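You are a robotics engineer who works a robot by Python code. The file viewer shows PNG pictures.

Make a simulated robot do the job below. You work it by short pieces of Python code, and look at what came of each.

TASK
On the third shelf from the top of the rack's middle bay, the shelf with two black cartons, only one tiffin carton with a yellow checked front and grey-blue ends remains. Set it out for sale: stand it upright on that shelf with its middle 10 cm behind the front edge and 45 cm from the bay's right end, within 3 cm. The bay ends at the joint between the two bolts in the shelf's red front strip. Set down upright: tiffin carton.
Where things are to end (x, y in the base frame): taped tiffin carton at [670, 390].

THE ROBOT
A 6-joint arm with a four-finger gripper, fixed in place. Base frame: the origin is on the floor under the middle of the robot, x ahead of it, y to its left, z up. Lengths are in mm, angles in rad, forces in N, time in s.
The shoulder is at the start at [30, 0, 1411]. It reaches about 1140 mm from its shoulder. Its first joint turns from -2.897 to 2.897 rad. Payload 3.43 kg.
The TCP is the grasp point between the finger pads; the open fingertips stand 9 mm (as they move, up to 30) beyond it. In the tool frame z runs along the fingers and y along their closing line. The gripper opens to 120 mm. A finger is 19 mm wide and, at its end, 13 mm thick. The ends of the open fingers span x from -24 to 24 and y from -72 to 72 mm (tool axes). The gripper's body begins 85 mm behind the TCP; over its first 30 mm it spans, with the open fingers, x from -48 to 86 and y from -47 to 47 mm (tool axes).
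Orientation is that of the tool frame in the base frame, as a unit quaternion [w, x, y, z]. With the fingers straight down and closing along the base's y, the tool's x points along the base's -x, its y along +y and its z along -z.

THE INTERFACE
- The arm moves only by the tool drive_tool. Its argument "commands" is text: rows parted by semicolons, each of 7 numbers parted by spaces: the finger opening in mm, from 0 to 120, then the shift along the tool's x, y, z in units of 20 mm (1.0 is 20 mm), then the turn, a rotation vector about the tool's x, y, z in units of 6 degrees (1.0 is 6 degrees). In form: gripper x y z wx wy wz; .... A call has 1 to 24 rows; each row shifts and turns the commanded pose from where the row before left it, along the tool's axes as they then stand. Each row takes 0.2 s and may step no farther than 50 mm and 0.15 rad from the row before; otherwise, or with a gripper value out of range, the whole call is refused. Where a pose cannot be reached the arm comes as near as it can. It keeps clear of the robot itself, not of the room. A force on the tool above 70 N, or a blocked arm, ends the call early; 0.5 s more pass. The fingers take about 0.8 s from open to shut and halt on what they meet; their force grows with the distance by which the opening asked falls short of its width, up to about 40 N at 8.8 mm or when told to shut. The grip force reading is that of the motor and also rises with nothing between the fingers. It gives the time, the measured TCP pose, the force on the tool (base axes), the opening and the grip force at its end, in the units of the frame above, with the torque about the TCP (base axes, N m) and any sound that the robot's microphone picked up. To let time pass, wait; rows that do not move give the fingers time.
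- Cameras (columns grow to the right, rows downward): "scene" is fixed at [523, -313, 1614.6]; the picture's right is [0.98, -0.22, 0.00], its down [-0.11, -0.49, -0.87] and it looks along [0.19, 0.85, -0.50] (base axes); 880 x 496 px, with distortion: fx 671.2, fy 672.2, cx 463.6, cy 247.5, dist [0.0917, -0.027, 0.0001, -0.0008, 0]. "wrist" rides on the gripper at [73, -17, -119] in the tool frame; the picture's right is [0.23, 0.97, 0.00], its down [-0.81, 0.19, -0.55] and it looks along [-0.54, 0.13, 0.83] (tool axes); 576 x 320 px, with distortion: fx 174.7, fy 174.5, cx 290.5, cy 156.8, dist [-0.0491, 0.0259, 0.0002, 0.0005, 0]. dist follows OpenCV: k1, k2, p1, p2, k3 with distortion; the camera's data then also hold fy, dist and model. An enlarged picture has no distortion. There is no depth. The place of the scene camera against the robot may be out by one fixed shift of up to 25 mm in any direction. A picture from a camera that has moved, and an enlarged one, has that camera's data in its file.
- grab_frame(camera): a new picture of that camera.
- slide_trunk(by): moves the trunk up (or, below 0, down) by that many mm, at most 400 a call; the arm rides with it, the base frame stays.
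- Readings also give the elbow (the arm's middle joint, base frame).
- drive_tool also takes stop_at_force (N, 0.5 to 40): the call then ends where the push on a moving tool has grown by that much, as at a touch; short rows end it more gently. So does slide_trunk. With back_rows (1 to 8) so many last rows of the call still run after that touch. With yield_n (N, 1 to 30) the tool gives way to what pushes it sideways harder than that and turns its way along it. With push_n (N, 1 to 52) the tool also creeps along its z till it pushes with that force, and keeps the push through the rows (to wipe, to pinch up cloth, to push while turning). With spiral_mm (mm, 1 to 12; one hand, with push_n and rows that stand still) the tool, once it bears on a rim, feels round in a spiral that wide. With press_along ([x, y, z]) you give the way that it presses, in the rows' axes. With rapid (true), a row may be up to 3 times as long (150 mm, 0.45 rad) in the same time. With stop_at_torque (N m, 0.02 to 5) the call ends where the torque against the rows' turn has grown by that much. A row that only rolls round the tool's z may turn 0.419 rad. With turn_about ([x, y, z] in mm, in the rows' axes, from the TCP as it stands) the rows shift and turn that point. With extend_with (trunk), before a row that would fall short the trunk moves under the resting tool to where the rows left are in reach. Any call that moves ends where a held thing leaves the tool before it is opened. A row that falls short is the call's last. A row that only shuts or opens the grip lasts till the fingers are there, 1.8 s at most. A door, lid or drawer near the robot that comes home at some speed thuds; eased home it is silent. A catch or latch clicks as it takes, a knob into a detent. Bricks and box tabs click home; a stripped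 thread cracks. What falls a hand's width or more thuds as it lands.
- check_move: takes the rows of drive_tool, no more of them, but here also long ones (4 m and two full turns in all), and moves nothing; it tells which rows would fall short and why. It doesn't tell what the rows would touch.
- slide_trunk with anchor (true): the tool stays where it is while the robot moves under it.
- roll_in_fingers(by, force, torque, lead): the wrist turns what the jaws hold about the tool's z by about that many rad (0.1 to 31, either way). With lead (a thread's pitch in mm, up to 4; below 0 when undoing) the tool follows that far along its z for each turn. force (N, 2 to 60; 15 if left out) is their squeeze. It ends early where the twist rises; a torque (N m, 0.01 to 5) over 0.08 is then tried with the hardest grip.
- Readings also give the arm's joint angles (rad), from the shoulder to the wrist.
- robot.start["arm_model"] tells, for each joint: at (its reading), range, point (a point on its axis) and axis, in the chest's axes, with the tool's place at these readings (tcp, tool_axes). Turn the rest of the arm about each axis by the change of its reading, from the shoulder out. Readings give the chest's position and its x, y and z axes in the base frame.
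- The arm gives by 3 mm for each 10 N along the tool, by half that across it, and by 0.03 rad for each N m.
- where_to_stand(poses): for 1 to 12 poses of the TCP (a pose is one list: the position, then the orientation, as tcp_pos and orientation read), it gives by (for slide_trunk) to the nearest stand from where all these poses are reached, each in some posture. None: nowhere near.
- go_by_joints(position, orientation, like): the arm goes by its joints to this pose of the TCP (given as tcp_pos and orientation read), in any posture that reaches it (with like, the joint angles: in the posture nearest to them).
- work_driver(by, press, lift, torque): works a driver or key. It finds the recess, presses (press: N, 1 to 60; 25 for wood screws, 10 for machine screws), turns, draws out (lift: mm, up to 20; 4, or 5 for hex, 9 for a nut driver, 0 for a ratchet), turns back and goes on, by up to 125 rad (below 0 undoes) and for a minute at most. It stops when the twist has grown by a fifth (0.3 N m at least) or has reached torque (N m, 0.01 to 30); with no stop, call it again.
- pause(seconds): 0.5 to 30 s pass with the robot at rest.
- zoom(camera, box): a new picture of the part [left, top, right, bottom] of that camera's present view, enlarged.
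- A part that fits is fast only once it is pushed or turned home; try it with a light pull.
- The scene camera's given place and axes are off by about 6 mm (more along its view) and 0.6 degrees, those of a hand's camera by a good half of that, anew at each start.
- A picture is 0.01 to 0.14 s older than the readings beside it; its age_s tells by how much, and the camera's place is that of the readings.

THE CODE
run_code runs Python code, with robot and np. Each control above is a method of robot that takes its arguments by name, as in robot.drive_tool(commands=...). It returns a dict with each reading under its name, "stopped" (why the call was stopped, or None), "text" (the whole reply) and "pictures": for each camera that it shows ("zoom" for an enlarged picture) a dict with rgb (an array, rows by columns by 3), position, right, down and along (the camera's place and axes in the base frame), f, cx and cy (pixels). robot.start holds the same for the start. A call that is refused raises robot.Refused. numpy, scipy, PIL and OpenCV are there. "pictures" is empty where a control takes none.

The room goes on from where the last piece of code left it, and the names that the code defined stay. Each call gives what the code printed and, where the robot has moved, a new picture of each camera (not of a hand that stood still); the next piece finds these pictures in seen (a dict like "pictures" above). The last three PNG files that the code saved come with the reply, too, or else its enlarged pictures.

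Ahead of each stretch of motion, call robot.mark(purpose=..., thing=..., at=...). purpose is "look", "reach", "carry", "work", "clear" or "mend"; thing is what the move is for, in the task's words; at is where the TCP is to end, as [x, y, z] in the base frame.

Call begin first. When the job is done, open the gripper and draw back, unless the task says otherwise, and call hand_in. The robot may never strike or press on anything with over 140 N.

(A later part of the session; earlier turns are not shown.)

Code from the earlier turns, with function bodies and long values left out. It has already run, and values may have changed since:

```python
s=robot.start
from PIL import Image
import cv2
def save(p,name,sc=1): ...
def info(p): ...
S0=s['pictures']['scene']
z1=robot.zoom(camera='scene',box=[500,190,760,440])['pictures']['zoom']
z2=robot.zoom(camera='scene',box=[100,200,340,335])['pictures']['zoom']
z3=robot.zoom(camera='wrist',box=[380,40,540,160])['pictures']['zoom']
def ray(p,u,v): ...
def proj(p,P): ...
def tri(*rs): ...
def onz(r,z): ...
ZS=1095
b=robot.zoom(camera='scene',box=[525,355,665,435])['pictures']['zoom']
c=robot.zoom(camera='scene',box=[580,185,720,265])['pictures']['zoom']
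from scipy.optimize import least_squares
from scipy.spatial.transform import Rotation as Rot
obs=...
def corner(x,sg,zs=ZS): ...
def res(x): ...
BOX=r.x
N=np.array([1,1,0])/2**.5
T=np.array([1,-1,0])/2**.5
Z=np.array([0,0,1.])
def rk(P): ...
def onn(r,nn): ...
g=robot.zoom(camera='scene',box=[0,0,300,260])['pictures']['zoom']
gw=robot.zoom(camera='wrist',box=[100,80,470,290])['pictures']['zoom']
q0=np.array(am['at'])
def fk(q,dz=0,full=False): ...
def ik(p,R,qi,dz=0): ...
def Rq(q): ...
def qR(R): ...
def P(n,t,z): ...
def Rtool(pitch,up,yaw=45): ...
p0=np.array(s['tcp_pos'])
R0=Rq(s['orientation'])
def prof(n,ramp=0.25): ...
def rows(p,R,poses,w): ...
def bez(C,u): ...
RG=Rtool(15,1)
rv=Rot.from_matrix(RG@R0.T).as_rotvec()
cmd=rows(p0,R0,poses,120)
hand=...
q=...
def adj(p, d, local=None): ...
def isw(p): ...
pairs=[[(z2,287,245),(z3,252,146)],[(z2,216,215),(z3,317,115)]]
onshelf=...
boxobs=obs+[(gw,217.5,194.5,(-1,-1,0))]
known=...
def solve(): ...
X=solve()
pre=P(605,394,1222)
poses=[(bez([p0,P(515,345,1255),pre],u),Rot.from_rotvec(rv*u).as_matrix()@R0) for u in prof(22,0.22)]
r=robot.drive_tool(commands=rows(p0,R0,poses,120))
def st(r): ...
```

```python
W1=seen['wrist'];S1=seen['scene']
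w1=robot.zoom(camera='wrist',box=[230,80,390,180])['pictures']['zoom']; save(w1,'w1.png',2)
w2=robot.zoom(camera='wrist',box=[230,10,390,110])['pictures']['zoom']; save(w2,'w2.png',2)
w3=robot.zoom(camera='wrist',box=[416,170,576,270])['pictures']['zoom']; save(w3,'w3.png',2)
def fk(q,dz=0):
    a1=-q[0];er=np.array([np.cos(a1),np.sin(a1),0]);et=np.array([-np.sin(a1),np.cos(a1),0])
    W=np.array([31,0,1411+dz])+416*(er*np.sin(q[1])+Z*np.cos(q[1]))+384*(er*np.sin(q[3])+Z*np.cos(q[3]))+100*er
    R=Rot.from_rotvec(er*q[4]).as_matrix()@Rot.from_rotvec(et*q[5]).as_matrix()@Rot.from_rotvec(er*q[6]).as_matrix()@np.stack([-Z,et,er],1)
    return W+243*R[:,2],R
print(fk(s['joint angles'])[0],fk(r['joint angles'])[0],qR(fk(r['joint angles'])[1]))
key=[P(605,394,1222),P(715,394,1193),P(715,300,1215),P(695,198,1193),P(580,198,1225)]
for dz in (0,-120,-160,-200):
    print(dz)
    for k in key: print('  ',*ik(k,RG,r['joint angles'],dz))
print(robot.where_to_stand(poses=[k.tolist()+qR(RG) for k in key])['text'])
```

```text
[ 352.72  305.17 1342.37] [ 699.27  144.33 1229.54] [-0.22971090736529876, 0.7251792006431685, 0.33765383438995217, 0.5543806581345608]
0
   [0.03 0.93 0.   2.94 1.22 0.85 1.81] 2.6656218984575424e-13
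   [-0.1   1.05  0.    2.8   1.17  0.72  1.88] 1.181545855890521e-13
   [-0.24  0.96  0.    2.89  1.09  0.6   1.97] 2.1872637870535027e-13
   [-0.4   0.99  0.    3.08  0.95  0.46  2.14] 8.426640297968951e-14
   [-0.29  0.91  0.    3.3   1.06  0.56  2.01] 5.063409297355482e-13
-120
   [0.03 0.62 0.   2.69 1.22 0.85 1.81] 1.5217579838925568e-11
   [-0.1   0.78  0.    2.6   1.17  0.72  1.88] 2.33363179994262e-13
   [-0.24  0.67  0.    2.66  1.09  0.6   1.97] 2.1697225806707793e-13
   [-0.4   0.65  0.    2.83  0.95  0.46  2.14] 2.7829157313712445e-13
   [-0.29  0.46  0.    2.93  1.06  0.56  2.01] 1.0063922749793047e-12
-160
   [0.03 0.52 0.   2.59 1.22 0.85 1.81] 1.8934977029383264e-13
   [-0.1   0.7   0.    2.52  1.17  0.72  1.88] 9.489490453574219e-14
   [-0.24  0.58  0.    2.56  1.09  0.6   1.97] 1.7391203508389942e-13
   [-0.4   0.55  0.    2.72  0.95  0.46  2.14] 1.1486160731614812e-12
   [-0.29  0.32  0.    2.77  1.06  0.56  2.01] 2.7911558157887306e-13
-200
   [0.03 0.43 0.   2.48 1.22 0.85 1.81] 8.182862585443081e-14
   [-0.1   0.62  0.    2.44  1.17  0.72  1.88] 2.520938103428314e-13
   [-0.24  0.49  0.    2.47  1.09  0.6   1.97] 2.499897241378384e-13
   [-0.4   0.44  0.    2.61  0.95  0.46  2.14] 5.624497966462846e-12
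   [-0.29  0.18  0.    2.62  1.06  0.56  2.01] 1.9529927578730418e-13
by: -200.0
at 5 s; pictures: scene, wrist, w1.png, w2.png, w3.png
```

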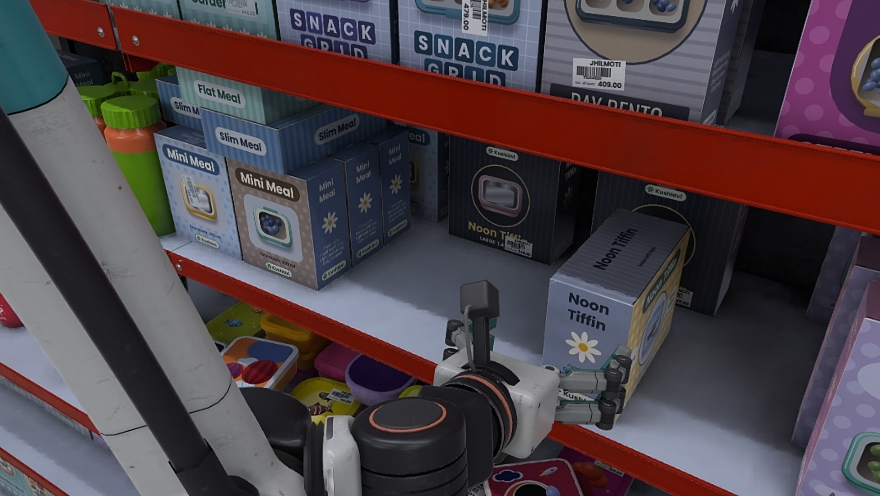

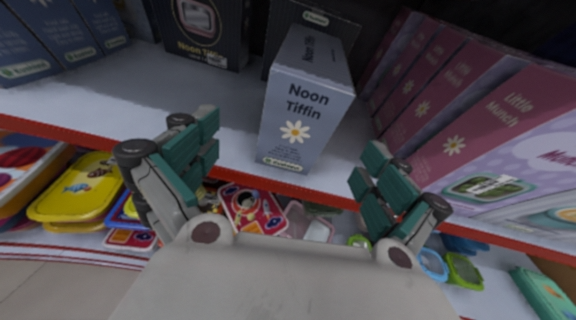

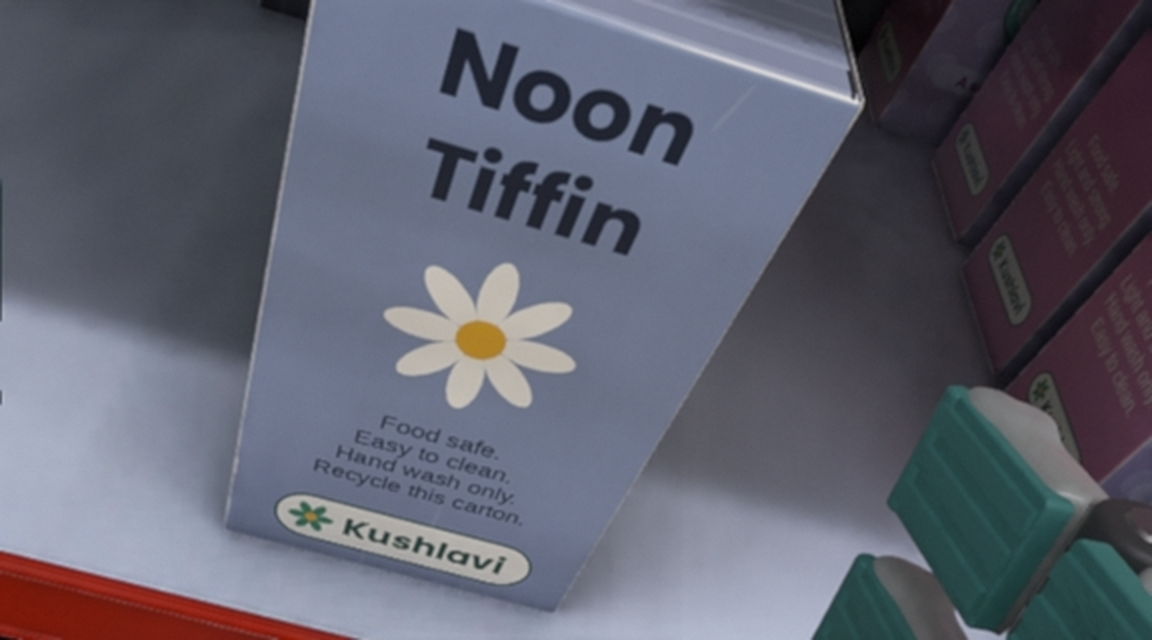

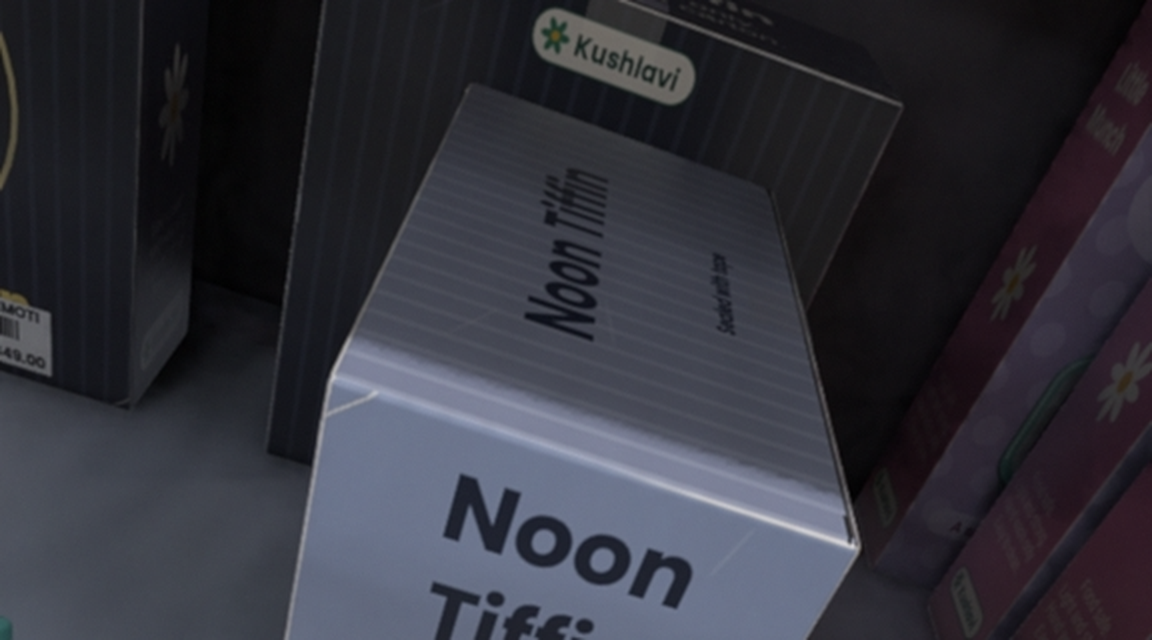

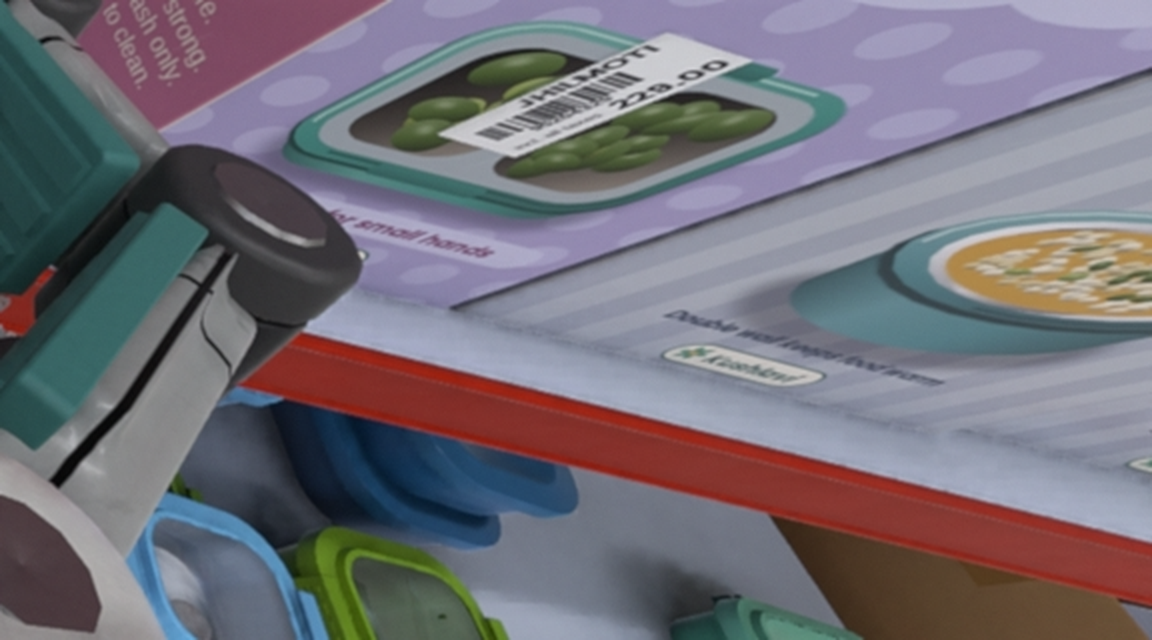

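```python
h=lambda u:(u+0.5)/2-0.5
boxobs=obs+[(gw,217.5,194.5,(-1,-1,0))]+[(p,h(u),h(v),sg) for p,u,v,sg in [(w1,225,527,(-1,-1,0)),(w1,556,611,(-1,1,0)),(w1,864,103,(-1,1,1)),(w2,330,377,(-1,-1,1)),(w2,470,85,(1,-1,1)),(w2,771,188,(1,1,1))]]
pairs.append([(z1,349.5,313),(w1,h(480),h(340))])
pairs.append([(c,445,28),(w2,h(555),h(35))])
onshelf.append([(z1,285,150),(w2,h(131),h(408))])
X=solve()
def shelfpt(p,u,v): return rk(onz(ray(adj(p,X[6:12] if isw(p) else X[:6]),u,v),X[18]))
for n,o in dict(joint=(z2,256,190),edge3=(z1,1,322),e5=(b,0,290),e6=(b,482,496),we1=(w1,0,276),we2=(w1,170,319),wl=(W1,0,114),hid0=(W1,358,199),hid1=(w3,150,166),far=(w3,575,271)).items():
    print(n,shelfpt(*o))
```

```text
scene [-15.56  -1.24 -13.78] [ 0.22  0.73 -0.84] wrist [-0.24 -0.32 -0.19] [ 0.23 -0.5   0.05]
box [827.93 264.32   0.79 196.17  88.35 152.  ] rk [ 772.34  398.53 1103.38] yaw 45.30425510668546 sd [2.01 1.24 0.   1.45 0.6  0.91 1.65]
[-1.11 -0.09 -0.98  0.38  1.28 -1.46 -0.07 -0.09 -0.06  0.68 -1.47  0.14
 -0.    0.    0.    0.01  0.45 -0.35 -0.18 -0.83 -0.09  0.18  0.1  -0.25
  0.08  0.12 -0.13 -0.16 -0.18  0.2   0.1   0.37  0.03  0.42  0.28  0.23
  0.46  0.07  0.2  -0.77  0.25  0.47  0.7  -0.26 -0.61 -0.41 -0.74  1.08
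  0.3   0.36 -0.54 -0.52 -0.22 -0.46  0.02 -0.16 -1.82 -0.44 -0.63 -0.52
  0.87 -0.06  0.77  0.04  0.9   0.16 -0.84 -0.66  0.    0.26 -0.23  0.34
 -0.22  0.08  0.3   0.09  0.1  -0.42 -0.15  1.18  0.48  0.92 -1.3   0.77
 -0.65 -0.25  0.39 -0.21  0.28 -0.1  -0.05  0.16  0.39 -0.24]
joint [ 648.79 -248.27 1103.38]
edge3 [ 651.2   188.29 1103.38]
e5 [ 651.43  346.99 1103.38]
e6 [ 651.75  438.69 1103.38]
we1 [ 650.59  307.35 1103.38]
we2 [ 650.43  389.71 1103.38]
wl [ 648.71   41.37 1103.38]
hid0 [ 654.37  533.22 1103.38]
hid1 [ 651.95  700.65 1103.38]
far [ 653.37 1010.79 1103.38]
at 5 s; pictures: none, as the robot has not moved
```

```python
RG=Rtool(15,1,45.2)
G=P(707,398.8,1190)
robot.mark(purpose='reach',thing='tiffin carton',at=G.round(1).tolist())
r=robot.slide_trunk(by=-180,anchor=True);print(r['text']);p1,R1=st(r)
def path(p,R,C,Rend,n,ramp=0.4):
    rv=Rot.from_matrix(Rend@R.T).as_rotvec()
    return [(bez([p]+C,u),Rot.from_rotvec(rv*u).as_matrix()@R) for u in prof(n,ramp)]
```

```text
time: 8.6
tcp_pos: [703.2, 146.1, 1226.6]
orientation: [-0.23, 0.726, 0.337, 0.554]
ft_force: [0.4, 0.0, 0.8]
wrist_torque: [0.01, 0.02, 0.0]
width: 119.7
grasp_force: 0.0
joint angles: [0.054, 0.457, 0.0, 2.505, 1.21, 0.915, 1.754]
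elbow: [215.8, -9.5, 1605.0]
trunk travel left (down, up): [-218.0, 322.0]
chest position: [4.2, 1.0, 1231.5]
chest axes: [[1.0, 0.0, -0.0029], [0.0, 1.0, -0.0006], [0.0029, 0.0006, 1.0]]
rk [ 600.55  393.93 1226.6 ] rot err deg [ 2.19 -1.26 -2.96]
at 9 s; pictures: scene, wrist
```

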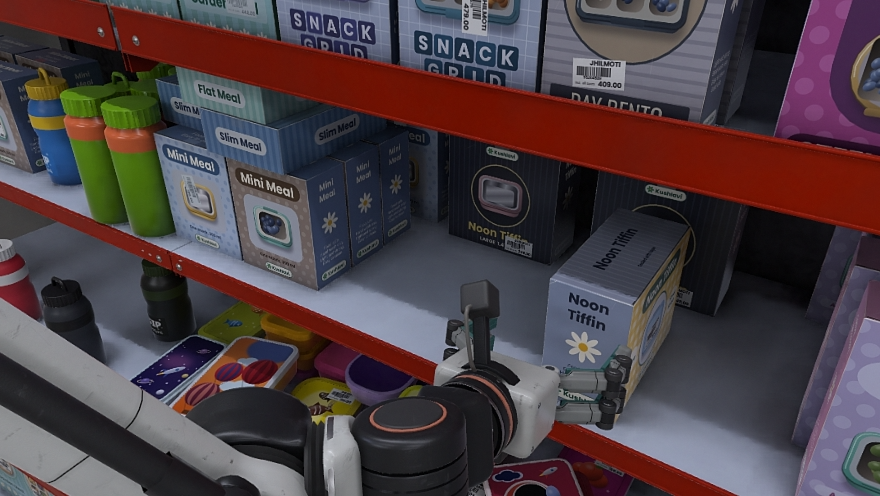

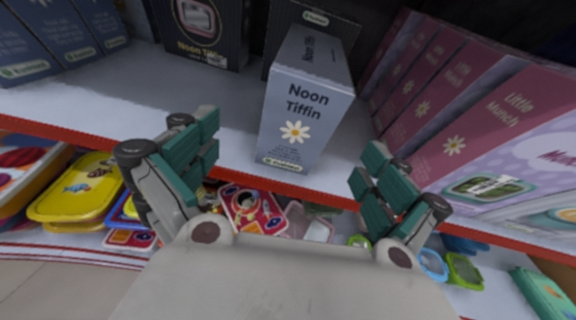

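```python
poses=path(p1,R1,[G-RG[:,2]*70,G],RG,8)
r=robot.drive_tool(commands=rows(p1,R1,poses,120));print(r['text']);p2,R2=st(r)
```

```text
time: 10.5
tcp_pos: [781.6, 218.3, 1189.0]
orientation: [-0.236, 0.732, 0.305, 0.561]
ft_force: [-0.7, -0.3, 0.9]
wrist_torque: [0.03, 0.02, 0.07]
width: 120.0
grasp_force: 1.0
joint angles: [-0.086, 0.654, 0.0, 2.498, 1.183, 0.745, 1.864]
elbow: [278.9, 20.1, 1561.7]
joints allow a turn about the tool's z of: [1.047, -4.887]
trunk travel left (down, up): [-218.0, 322.0]
chest position: [4.7, 1.4, 1231.4]
chest axes: [[1.0, -0.0001, -0.0033], [0.0001, 1.0, -0.0009], [0.0033, 0.0009, 1.0]]
rk [ 707.04  398.31 1189.  ] rot err deg [0.23 0.01 0.13]
at 11 s; pictures: scene, wrist
```

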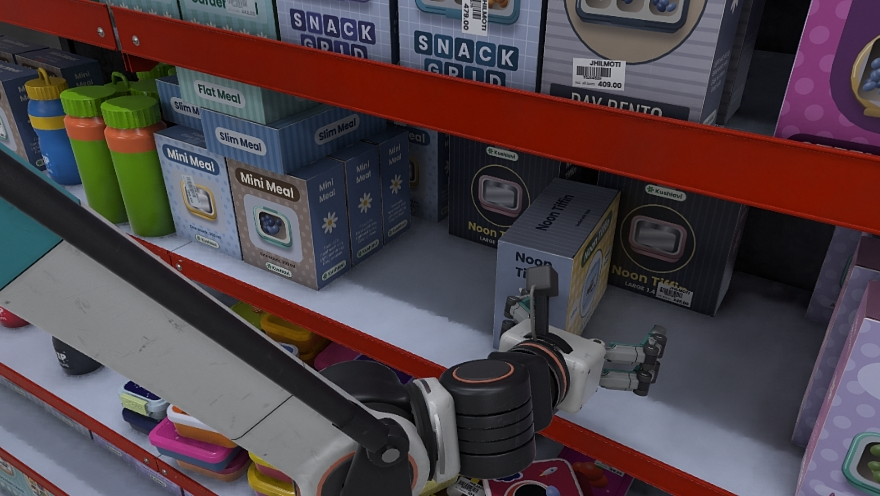

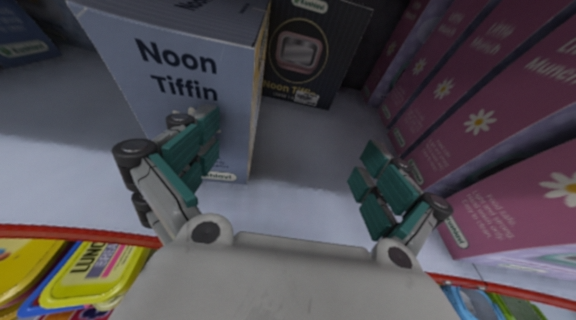

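```python
W2=seen['wrist'];S2=seen['scene']
s1=robot.zoom(camera='scene',box=[470,165,650,270])['pictures']['zoom']; save(s1,'s1.png')
s2=robot.zoom(camera='scene',box=[470,255,670,370])['pictures']['zoom']; save(s2,'s2.png')
w4=robot.zoom(camera='wrist',box=[40,0,380,200])['pictures']['zoom']; save(w4,'w4.png',2)
```

```text
at 11 s; pictures: s1.png, s2.png, w4.png
```

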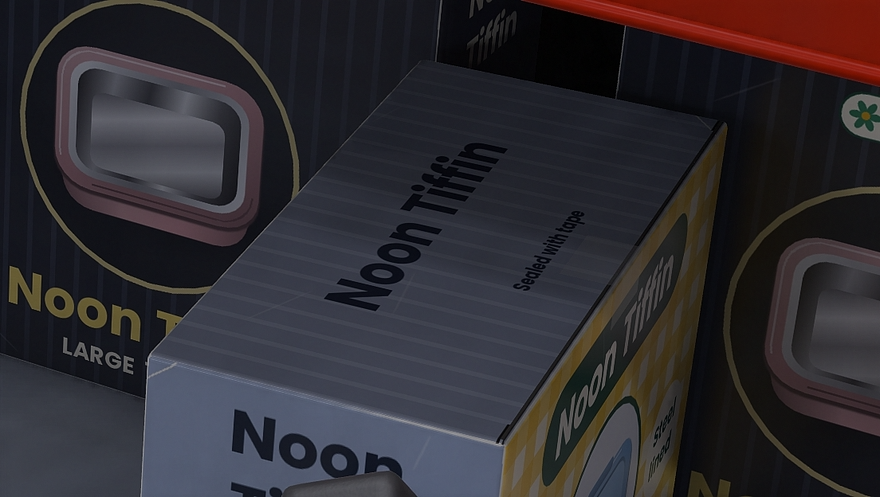

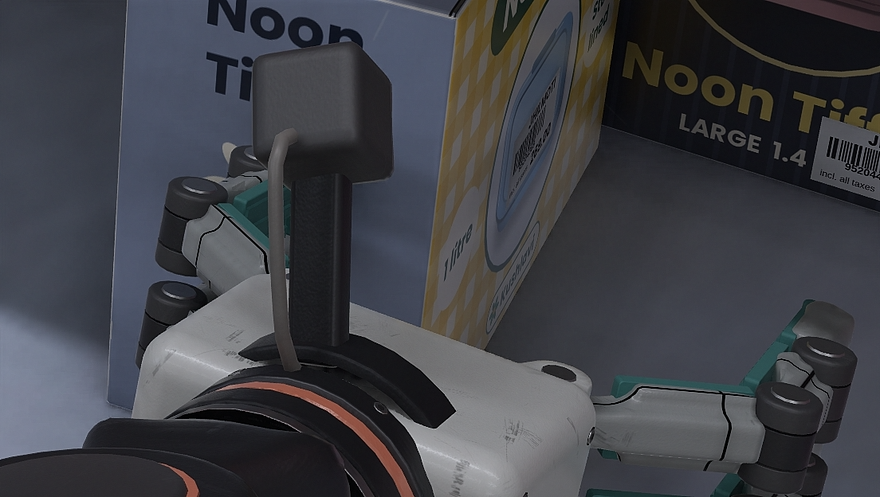

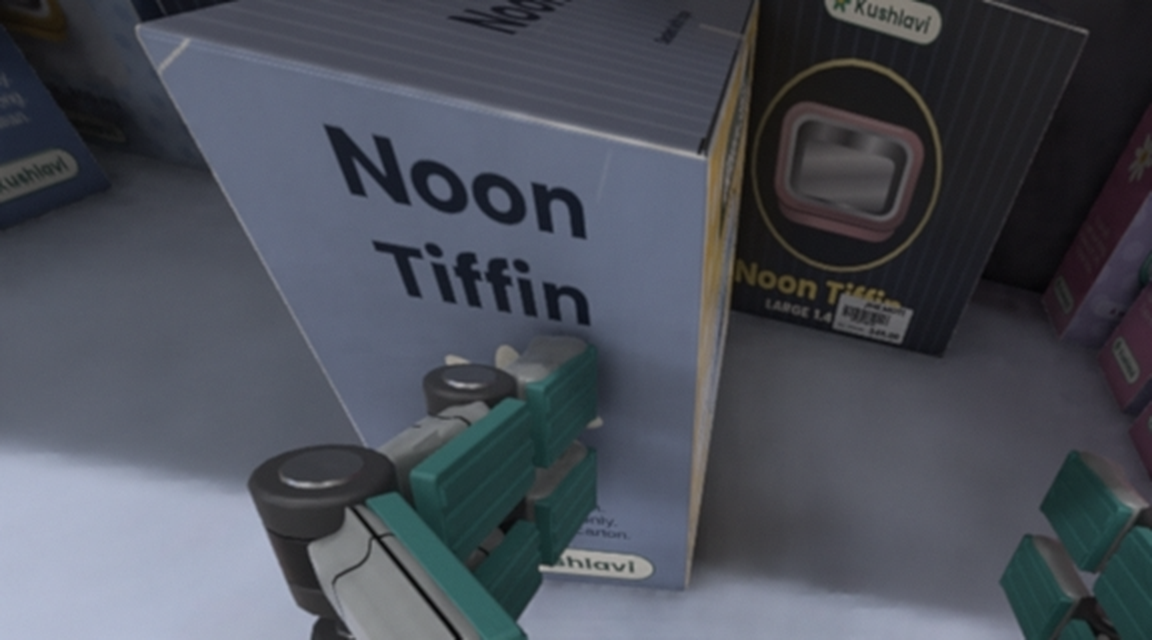

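```python
DIM=X[15:18];ZS=X[18]
def fitbox(ob,x0,full=False):
    def f(x):
        R=[]
        for p,u,v,sg in ob:
            pp=adj(p,X[6:12] if isw(p) else X[:6])
            C=corner(np.r_[x[:3],DIM],sg,ZS)
            if full:
                c0=np.r_[x[:2],ZS];C=c0+Rot.from_rotvec(N*x[4]+T*x[5]).apply(C-c0)+Z*x[3]
            R.append((proj(pp,C)[0]-[u,v])/p['f']/(0.003 if isw(p) else 0.0007))
        return np.concatenate(R)
    r=least_squares(f,np.r_[x0[:3],np.zeros(3)] if full else x0[:3],x_scale='jac');x=r.x
    print('xy',x[:2],'rk',rk(np.r_[x[:2],ZS]),'yaw',np.degrees(x[2]),(x[3],np.degrees(x[4:])) if full else '',r.fun);return x
B2=fitbox([(s1,149,355,(-1,-1,1)),(s1,503,446,(-1,1,1)),(s1,421,60,(1,-1,1)),(s1,727,124,(1,1,1)),(s2,108,404,(-1,-1,0)),(s2,598,148,(1,1,0)),
 (w4,h(137),h(27),(-1,-1,1)),(w4,h(706),h(157),(-1,1,1)),(w4,h(688),h(589),(-1,1,0))],X[12:15])
for sg in [(-1,-1,0),(-1,1,0),(1,-1,0),(1,1,0)]: print(sg,rk(corner(np.r_[B2,DIM],sg,ZS)))
print('tips',[rk(p2+R2@v) for v in np.array([(24,-60,9),(24,-72,9),(-24,-60,9)])])
print('black2 R now',shelfpt(w4,h(942),h(356)),'before',shelfpt(z1,606,250),'blk1R',shelfpt(z1,285,150),'blk2L',shelfpt(w2,h(268),h(453)))
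print('right joint',shelfpt(W2,481,281))
d=np.abs(cv2.GaussianBlur(S2['rgb'].astype(float),(0,0),1)-cv2.GaussianBlur(S0['rgb'].astype(float),(0,0),1))
Image.fromarray(np.clip(d*6,0,255).astype('uint8')).save('diff.png')
w5=robot.zoom(camera='wrist',box=[430,245,550,320])['pictures']['zoom']; save(w5,'w5.png',2)
```

```text
xy [793.41 361.08] rk [ 816.35  305.7  1103.38] yaw 51.578289706798465  [ 3.1   1.86  5.39  0.51  1.39  0.83  1.3  -0.29  2.62  0.45  0.94 -0.67
 -6.21 -7.28  4.83 -5.45 -0.27 -0.3 ]
(-1, -1, 0) [ 713.85  273.05 1103.38]
(-1, 1, 0) [ 723.97  360.83 1103.38]
(1, -1, 0) [ 908.72  250.58 1103.38]
(1, 1, 0) [ 918.85  338.35 1103.38]
tips [array([ 721.53,  338.28, 1210.05]), array([ 721.45,  326.28, 1210.09]), array([ 709.12,  338.21, 1163.69])]
black2 R now [ 933.2   481.54 1103.38] before [ 936.56  479.9  1103.38] blk1R [ 933.11  243.96 1103.38] blk2L [ 930.49  302.23 1103.38]
right joint [ 652.53  638.63 1103.38]
at 11 s; pictures: diff.png, w5.png
```

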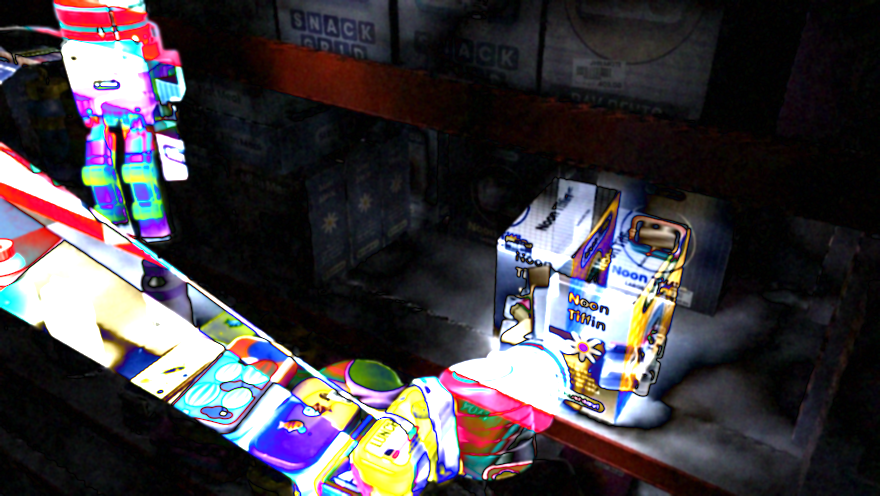

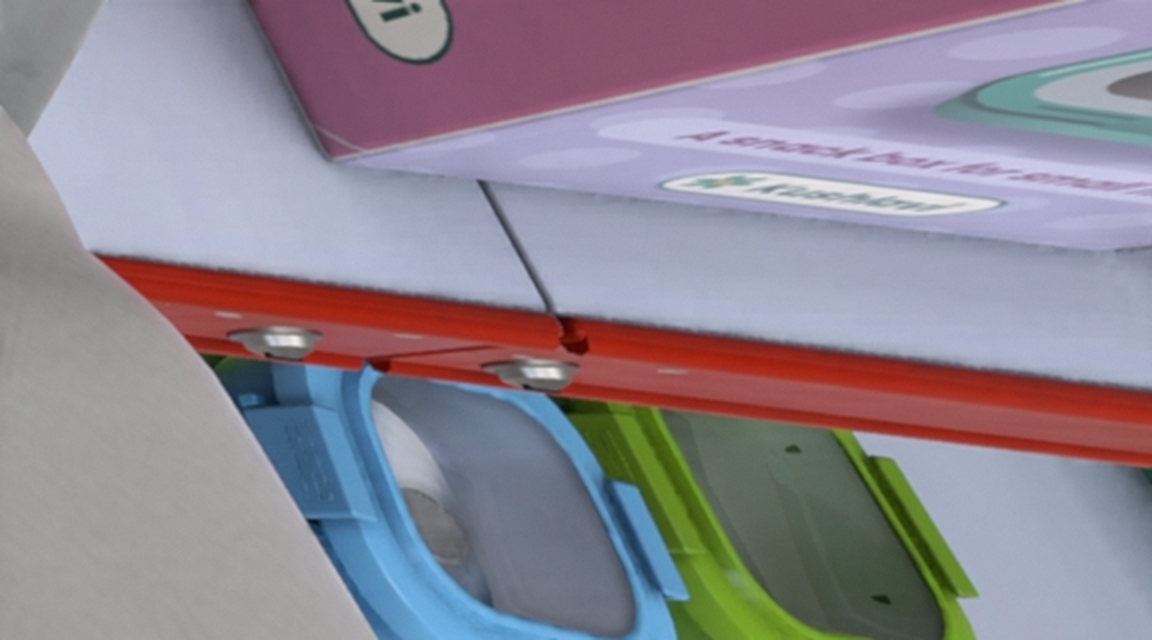

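```python
ob2=[(s1,149,355,(-1,-1,1)),(s1,503,446,(-1,1,1)),(s1,421,60,(1,-1,1)),(s1,727,124,(1,1,1)),(s2,108,404,(-1,-1,0)),(s2,598,148,(1,1,0)),
 (w4,h(137),h(27),(-1,-1,1)),(w4,h(706),h(157),(-1,1,1)),(w4,h(688),h(589),(-1,1,0))]
fitbox(ob2,B2,True);fitbox(ob2[:6],B2);fitbox(ob2[6:],B2)
onshelf.append([(z1,606,250),(w4,h(942),h(356))])
def solve2():
    def f(x):
        ds,dw,bx,zs=x[:6],x[6:12],x[12:18],x[18]
        def e(p,u,v,X,sig=1):
            pp=adj(p,dw if isw(p) else ds)
            return (proj(pp,X)[0]-[u,v])/p['f']/((0.003 if isw(p) else 0.0007)*sig)
        R=[ds[:3]/14,ds[3:]/0.01,dw[:3]/3.5,dw[3:]/0.006];k=19
        for ob in pairs:
            for o in ob:R.append(e(*o,x[k:k+3]))
            k+=3
        for ob in onshelf:
            for o in ob:R.append(e(*o,np.r_[x[k:k+2],zs]))
            k+=2
        for p,u,v,sg in boxobs:R.append(e(p,u,v,corner(bx,sg,zs)))
        for p,u,v,X in known:R.append(e(p,u,v,X,3))
        for p,u,v,sg in ob2:R.append(e(p,u,v,corner(np.r_[x[-3:],bx[3:]],sg,zs)))
        return np.concatenate(R)
    x0=np.r_[X[:19],np.concatenate([tri(*[ray(*o) for o in ob])[0] for ob in pairs]),np.concatenate([tri(*[ray(*o) for o in ob])[0][:2] for ob in onshelf]),B2]
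    r=least_squares(f,x0,x_scale='jac');x=r.x
    print('scene',x[:3],np.degrees(x[3:6]),'wrist',x[6:9],np.degrees(x[9:12]))
    print('box',x[12:19],'rk2',rk(np.r_[x[-3:-1],x[18]]),'yaw',np.degrees(x[-1]));print(r.fun)
    return x
X2=solve2()
print('joint',shelfpt(w5,h(555),h(316)),shelfpt(w5,h(480),h(182)))
s3=robot.zoom(camera='scene',box=[470,165,650,270])['pictures']['zoom']; save(s3,'s3.png')
w6=robot.zoom(camera='wrist',box=[40,0,380,200])['pictures']['zoom']; save(w6,'w6.png',2)
info(w4);info(w6)
```

```text
xy [793.92 363.99] rk [ 818.77  304.   1103.38] yaw 51.370854437840414 (np.float64(-2.0148560785922416), array([-0.01,  0.1 ])) [ 1.58  2.64  2.79  1.34  0.74  1.78 -0.02  0.73  1.56 -0.07  0.02 -0.55
 -1.05  0.1  -1.05 -1.33 -2.73 -2.  ]
xy [792.17 361.79] rk [ 815.97  304.33 1103.38] yaw 51.12867513050736  [-0.58  0.82  0.92 -0.01  0.51  0.56  0.05 -0.15 -0.72 -0.74 -0.22 -0.5 ]
xy [796.23 357.66] rk [ 815.92  310.12 1103.38] yaw 49.22803482760517  [-1.49 -7.57  5.01 -2.23 -0.31  3.35]
scene [-17.01  -1.43 -16.75] [ 0.19  0.98 -0.73] wrist [ 0.34 -0.9  -0.74] [ 0.07 -0.47  0.29]
box [ 831.39  265.2     0.79  197.6    88.95  153.4  1100.74] rk2 [ 819.43  305.95 1100.74] yaw 50.86452272660711
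[-1.22 -0.1  -1.2   0.33  1.71 -1.28  0.1  -0.26 -0.21  0.2  -1.36  0.84
 -0.02  0.01  0.01  0.03  0.4  -0.32 -0.16 -0.75 -0.03  0.07  0.04 -0.09
 -0.14 -0.21  0.22  0.28 -0.23  0.18  0.09  0.44  0.01  0.31  0.21  0.19
  0.63  0.17  0.34 -1.01  0.53  0.37  0.86 -1.15 -0.34 -0.14 -0.32  0.65
 -0.08  0.04  0.14 -0.12  0.19  1.09 -0.68 -1.42 -0.32 -0.62 -0.34 -0.32
 -2.17 -0.42 -0.52 -0.94  0.75 -0.45  0.84 -0.23  0.77 -0.06  0.17 -1.15
  0.99  0.1  -0.05 -0.09 -1.17  0.86  0.96  1.77  0.42  0.55 -0.25  1.74
  0.33  1.32 -1.53  1.11 -1.32  0.14 -0.17  0.26 -0.48 -0.13 -0.58  0.01
  0.05  0.05 -0.26  0.82  1.15  0.08  0.79  0.53  0.24 -0.11 -0.61 -0.4
 -0.25 -0.14 -0.69 -0.09  1.21 -1.18 -1.26 -0.41]
joint [ 652.82  642.08 1103.38] [ 668.93  641.91 1103.38]
{'position': array([ 701.5,  161.6, 1290.8]), 'right': array([ 0.73, -0.64,  0.22]), 'down': array([-0.39, -0.66, -0.64]), 'along': array([ 0.56,  0.39, -0.74]), 'f': 273.2, 'cx': 410.7, 'cy': 251.4, 'age_s': 0.019} (320, 576, 3)
{'position': array([ 701.5,  161.6, 1290.8]), 'right': array([ 0.73, -0.64,  0.22]), 'down': array([-0.39, -0.66, -0.64]), 'along': array([ 0.56,  0.39, -0.74]), 'f': 273.2, 'cx': 410.7, 'cy': 251.4, 'age_s': 0.019} (320, 576, 3)
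at 11 s; pictures: s3.png, w6.png
```

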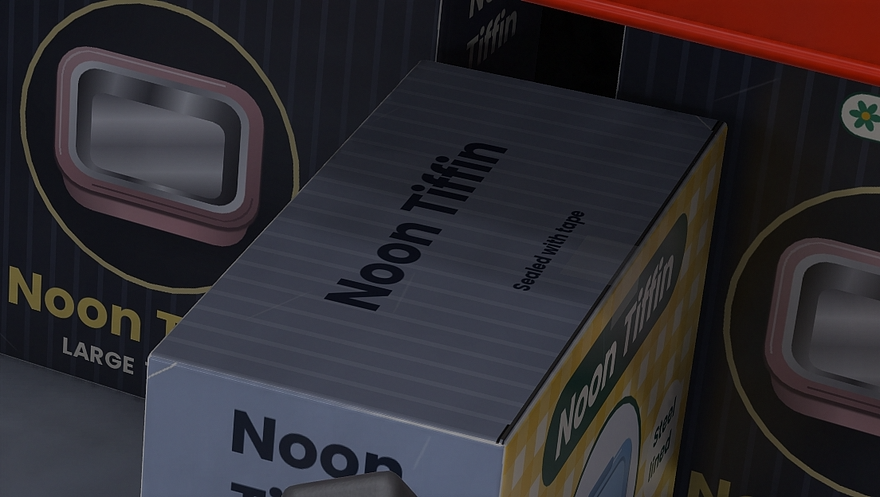

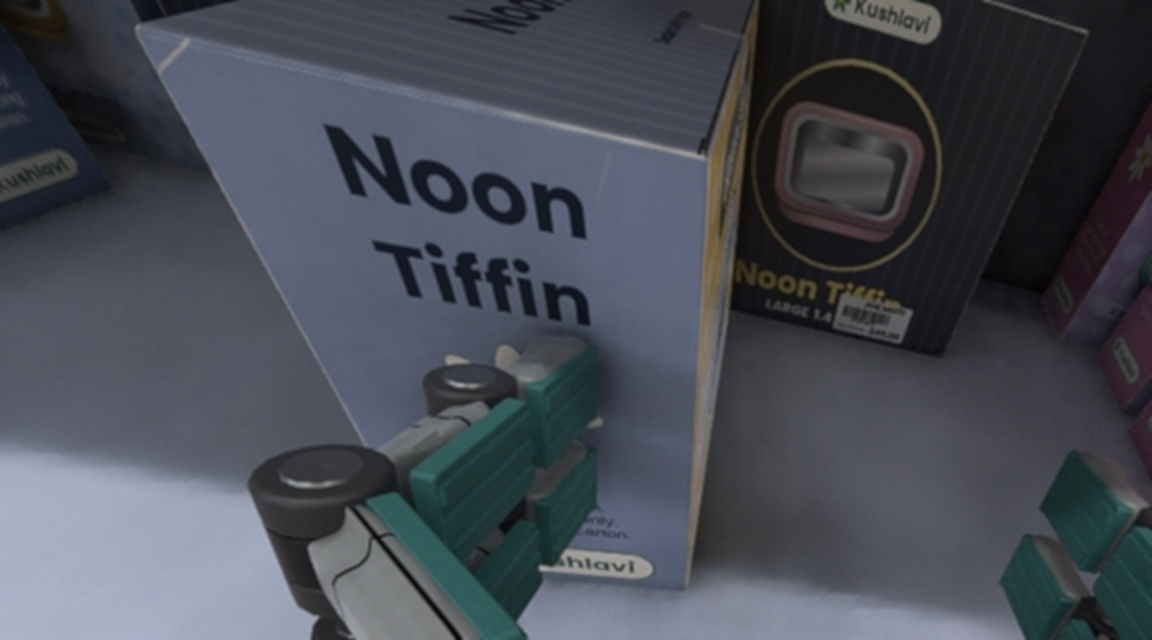

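```python
X=X2;DIM=X[15:18];ZS=X[18];B2=X[-3:]
RG=Rtool(15,1,np.degrees(B2[2]));ax2=np.array([np.cos(B2[2]),np.sin(B2[2]),0])
G=np.r_[B2[:2],1186]-ax2*(DIM[0]/2-33)
pre=G-ax2*68+Z*6
print(rk(G),rk(pre))
poses=path(p2,R2,[p2-N*35,pre+T*45-N*8,pre],RG,9)
for pp,RR in poses: print(rk(pp),'gap',round(-DIM[0]/2-(pp+RR@[24,-72,9]-np.r_[B2[:2],0])@ax2,1))
robot.mark(purpose='mend',thing='tiffin carton',at=G.round(1).tolist())
r=robot.drive_tool(commands=rows(p2,R2,poses,120));print(r['text']);p3,R3=st(r)
def overlay(p,B,name,sc=2):
    im=cv2.resize(p['rgb'],None,fx=sc,fy=sc,interpolation=cv2.INTER_CUBIC);pp=adj(p,X[6:12] if isw(p) else X[:6])
    for i in(-1,1):
        for j in(-1,1):
            for k in(0,1):
                u,v=(proj(pp,corner(np.r_[B[:3],DIM],(i,j,k),ZS))[0]+.5)*sc-.5
                cv2.circle(im,(int(round(u)),int(round(v))),4,(0,255,0),1)
    Image.fromarray(im).save(name)
overlay(robot.grab_frame(camera='wrist')['pictures']['wrist'],B2,'ov.png')
```

```text
[ 753.98  312.68 1186.  ] [ 686.34  319.62 1192.  ]
[ 703.64  398.2  1189.01] gap 4.3
[ 695.51  396.69 1189.14] gap 12.9
[ 687.1   391.55 1189.53] gap 21.7
[ 681.81  381.99 1190.15] gap 27.0
[ 680.09  368.88 1190.85] gap 28.4
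[ 681.05  352.78 1191.47] gap 26.9
[ 683.42  336.36 1191.86] gap 23.8
[ 685.53  324.13 1191.99] gap 21.1
[ 686.34  319.62 1192.  ] gap 20.1
time: 12.6
tcp_pos: [711.1, 259.3, 1193.0]
orientation: [-0.259, 0.717, 0.34, 0.551]
ft_force: [0.5, 0.4, 0.2]
wrist_torque: [-0.03, -0.01, -0.02]
width: 119.4
grasp_force: 0.0
joint angles: [-0.141, 0.578, 0.0, 2.571, 1.201, 0.777, 1.836]
elbow: [254.4, 31.5, 1581.9]
joints allow a turn about the tool's z of: [1.047, -4.712]
trunk travel left (down, up): [-218.0, 322.0]
chest position: [3.5, 1.3, 1233.2]
chest axes: [[1.0, -0.0001, -0.003], [0.0001, 1.0, -0.0012], [0.003, 0.0012, 1.0]]
rk [ 686.18  319.47 1193.  ] rot err deg [-0.31 -0.01 -0.11]
at 13 s; pictures: scene, wrist, ov.png
```

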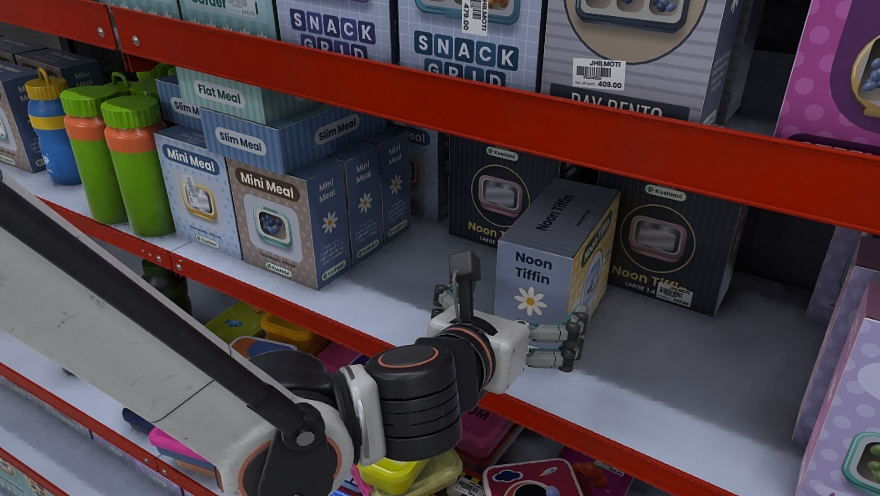

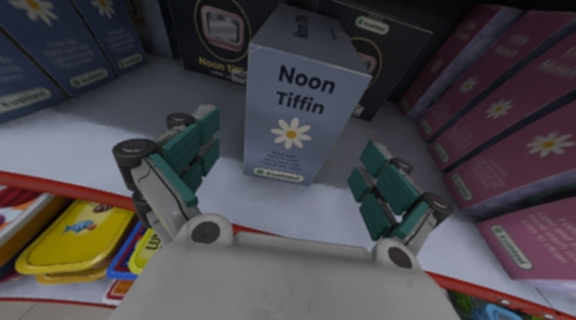

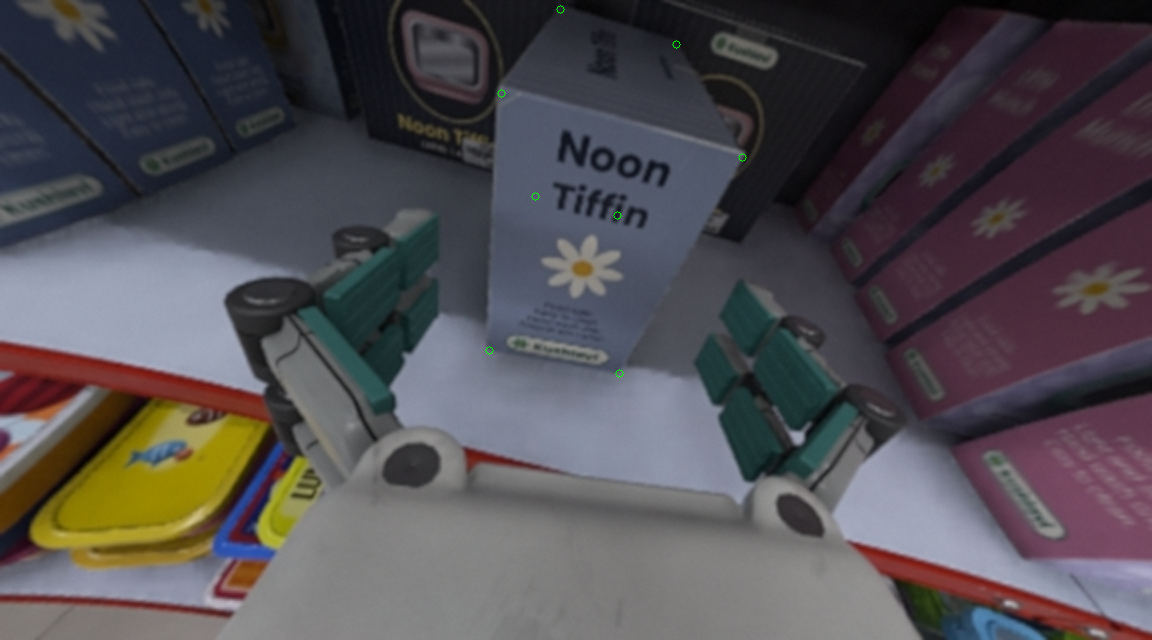

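```python
robot.mark(purpose='reach',thing='tiffin carton',at=G.round(1).tolist())
poses=path(pre,RG,[G],RG,6)
r=robot.drive_tool(commands=rows(pre,RG,poses,120),stop_at_force=4);print(r['text']);p4,R4=st(r)
overlay(robot.grab_frame(camera='wrist')['pictures']['wrist'],B2,'ov.png')
```

```text
time: 15.9
tcp_pos: [752.9, 311.1, 1185.6]
orientation: [-0.26, 0.717, 0.34, 0.551]
ft_force: [-0.1, -0.8, 0.1]
wrist_torque: [0.0, 0.01, 0.06]
width: 119.4
grasp_force: 0.0
joint angles: [-0.22, 0.663, 0.0, 2.503, 1.169, 0.707, 1.878]
elbow: [277.7, 58.6, 1557.1]
joints allow a turn about the tool's z of: [1.047, -4.887]
trunk travel left (down, up): [-218.0, 322.0]
chest position: [3.9, 1.5, 1233.2]
chest axes: [[1.0, 0.0, -0.0033], [0.0, 1.0, -0.0014], [0.0033, 0.0014, 1.0]]
rk [ 752.36  312.4  1185.6 ] rot err deg [-0.23  0.03 -0.05]
at 16 s; pictures: scene, wrist, ov.png
```

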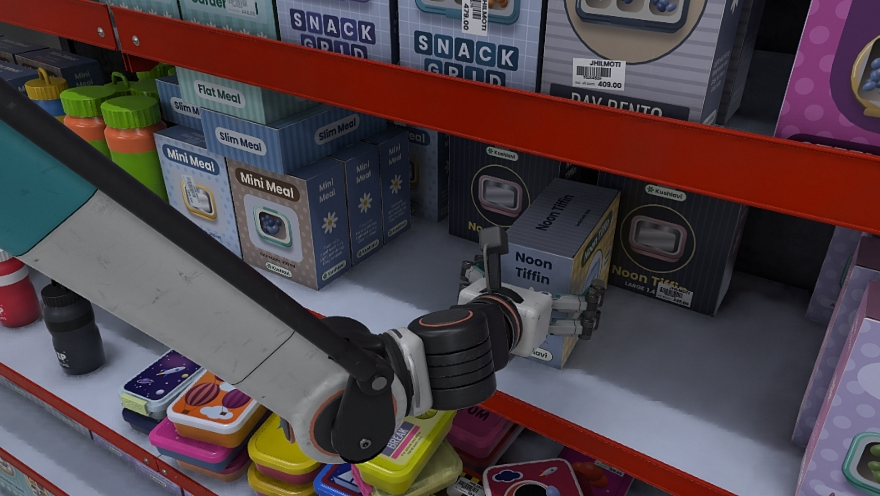

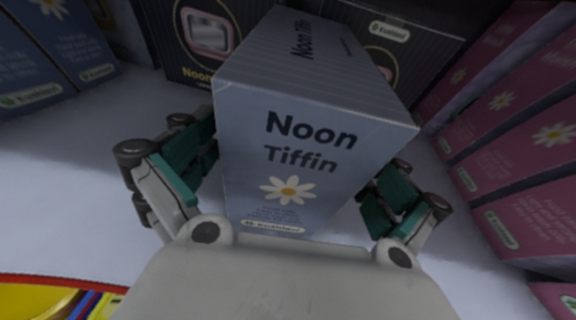

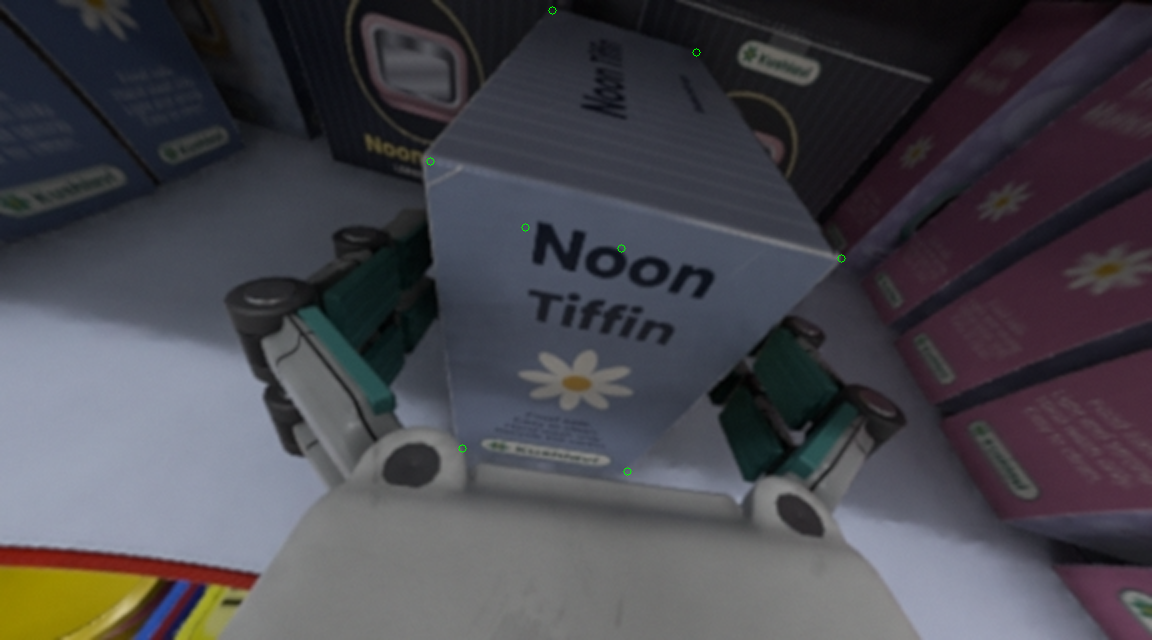

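```python
WG=81.5
r=robot.drive_tool(commands=f"{WG} 0 0 0 0 0 0; {WG} 0 0 0 0 0 0");print(r['text']);p5,R5=st(r)
overlay(robot.grab_frame(camera='wrist')['pictures']['wrist'],B2,'ov.png')
print('joint',shelfpt(w5,h(555),h(316)),'left',shelfpt(z2,256,190),'edge',shelfpt(z1,1,322),shelfpt(w1,0,276),shelfpt(W2,0,224))
```

```text
time: 17.0
tcp_pos: [754.0, 312.2, 1186.6]
orientation: [-0.26, 0.716, 0.341, 0.551]
ft_force: [-0.8, -1.7, 5.9]
mean force: [0.0, -0.12, 1.83]
wrist_torque: [0.13, -0.26, 0.32]
width: 87.9
grasp_force: 23.8
joint angles: [-0.22, 0.663, 0.0, 2.499, 1.168, 0.707, 1.881]
elbow: [278.9, 56.7, 1560.2]
joints allow a turn about the tool's z of: [1.047, -4.887]
trunk travel left (down, up): [-218.0, 322.0]
chest position: [3.6, 1.2, 1233.3]
chest axes: [[1.0, 0.0, -0.003], [0.0, 1.0, -0.0012], [0.003, 0.0012, 1.0]]
rk [ 753.92  312.4  1186.6 ] rot err deg [-0.13  0.07 -0.17]
joint [ 652.06  646.23 1100.74] left [ 653.44 -251.32 1100.74] edge [ 654.15  188.12 1100.74] [ 652.69  306.86 1100.74] [ 653.06  181.97 1100.74]
at 17 s; pictures: scene, wrist, ov.png
```

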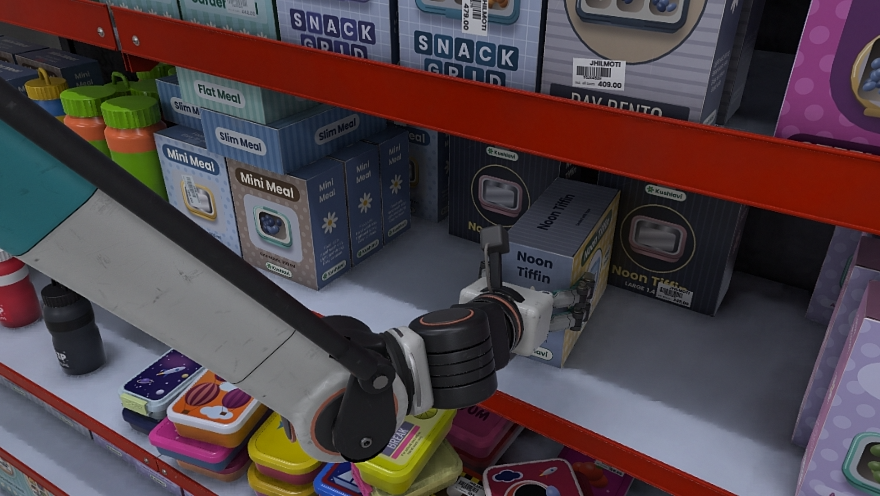

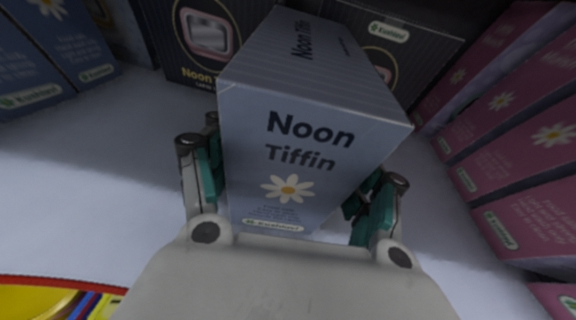

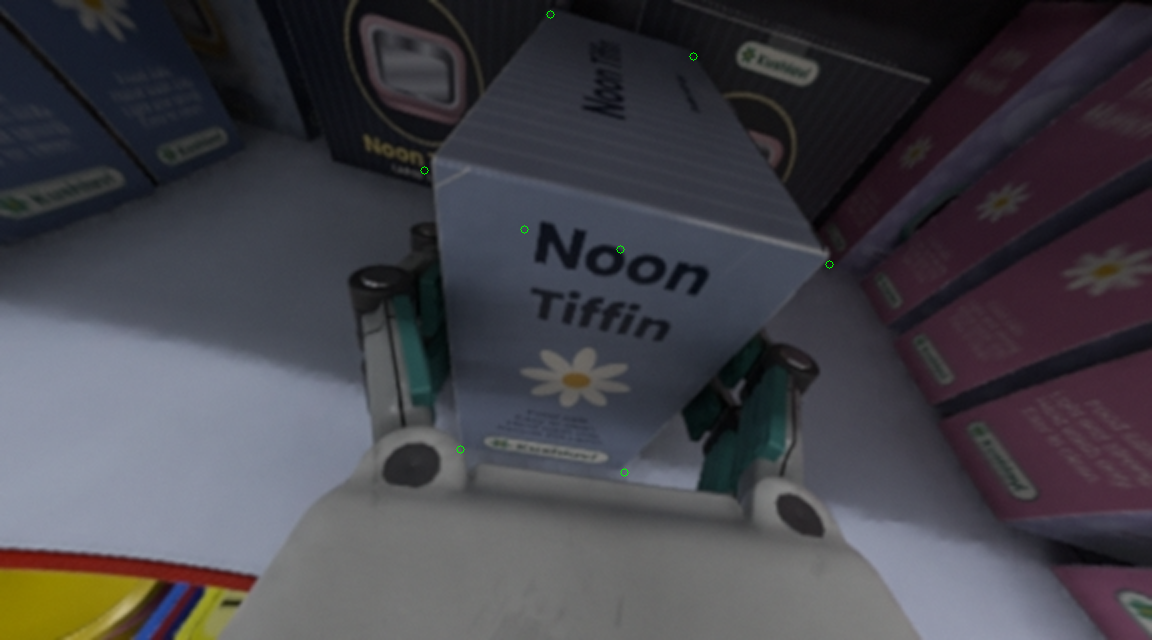

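```python
RG0=RG;RG=Rtool(15,1,45)
PL=P(686.5,197,1186)
robot.mark(purpose='carry',thing='tiffin carton',at=PL.round(1).tolist())
ab=PL+Z*12
poses=path(G,RG0,[G+Z*35-N*18,PL+Z*35,ab],RG,12)
r=robot.drive_tool(commands=rows(G,RG0,poses,WG));print(r['text']);p6,R6=st(r)
B3=np.r_[P(755,197,0)[:2],np.pi/4]
s4=robot.zoom(camera='scene',box=[360,160,580,360])['pictures']['zoom']
ZS+=12;overlay(s4,B3,'ovs.png');ZS-=12
```

```text
time: 19.8
tcp_pos: [625.3, 345.6, 1199.8]
orientation: [-0.23, 0.733, 0.306, 0.563]
ft_force: [-0.7, 0.4, -3.2]
wrist_torque: [-0.16, 0.16, 0.02]
width: 87.2
grasp_force: 22.5
joint angles: [-0.396, 0.459, 0.0, 2.665, 0.956, 0.463, 2.126]
elbow: [200.6, 72.3, 1605.3]
joints allow a turn about the tool's z of: [0.873, -5.061]
trunk travel left (down, up): [-218.0, 322.0]
chest position: [3.6, 2.0, 1233.0]
chest axes: [[1.0, 0.0, -0.0027], [0.0, 1.0, -0.0018], [0.0027, 0.0018, 1.0]]
rk [ 686.53  197.78 1199.8 ] rot err deg [-0.12 -0.12 -0.41]
at 20 s; pictures: scene, wrist, ovs.png
```

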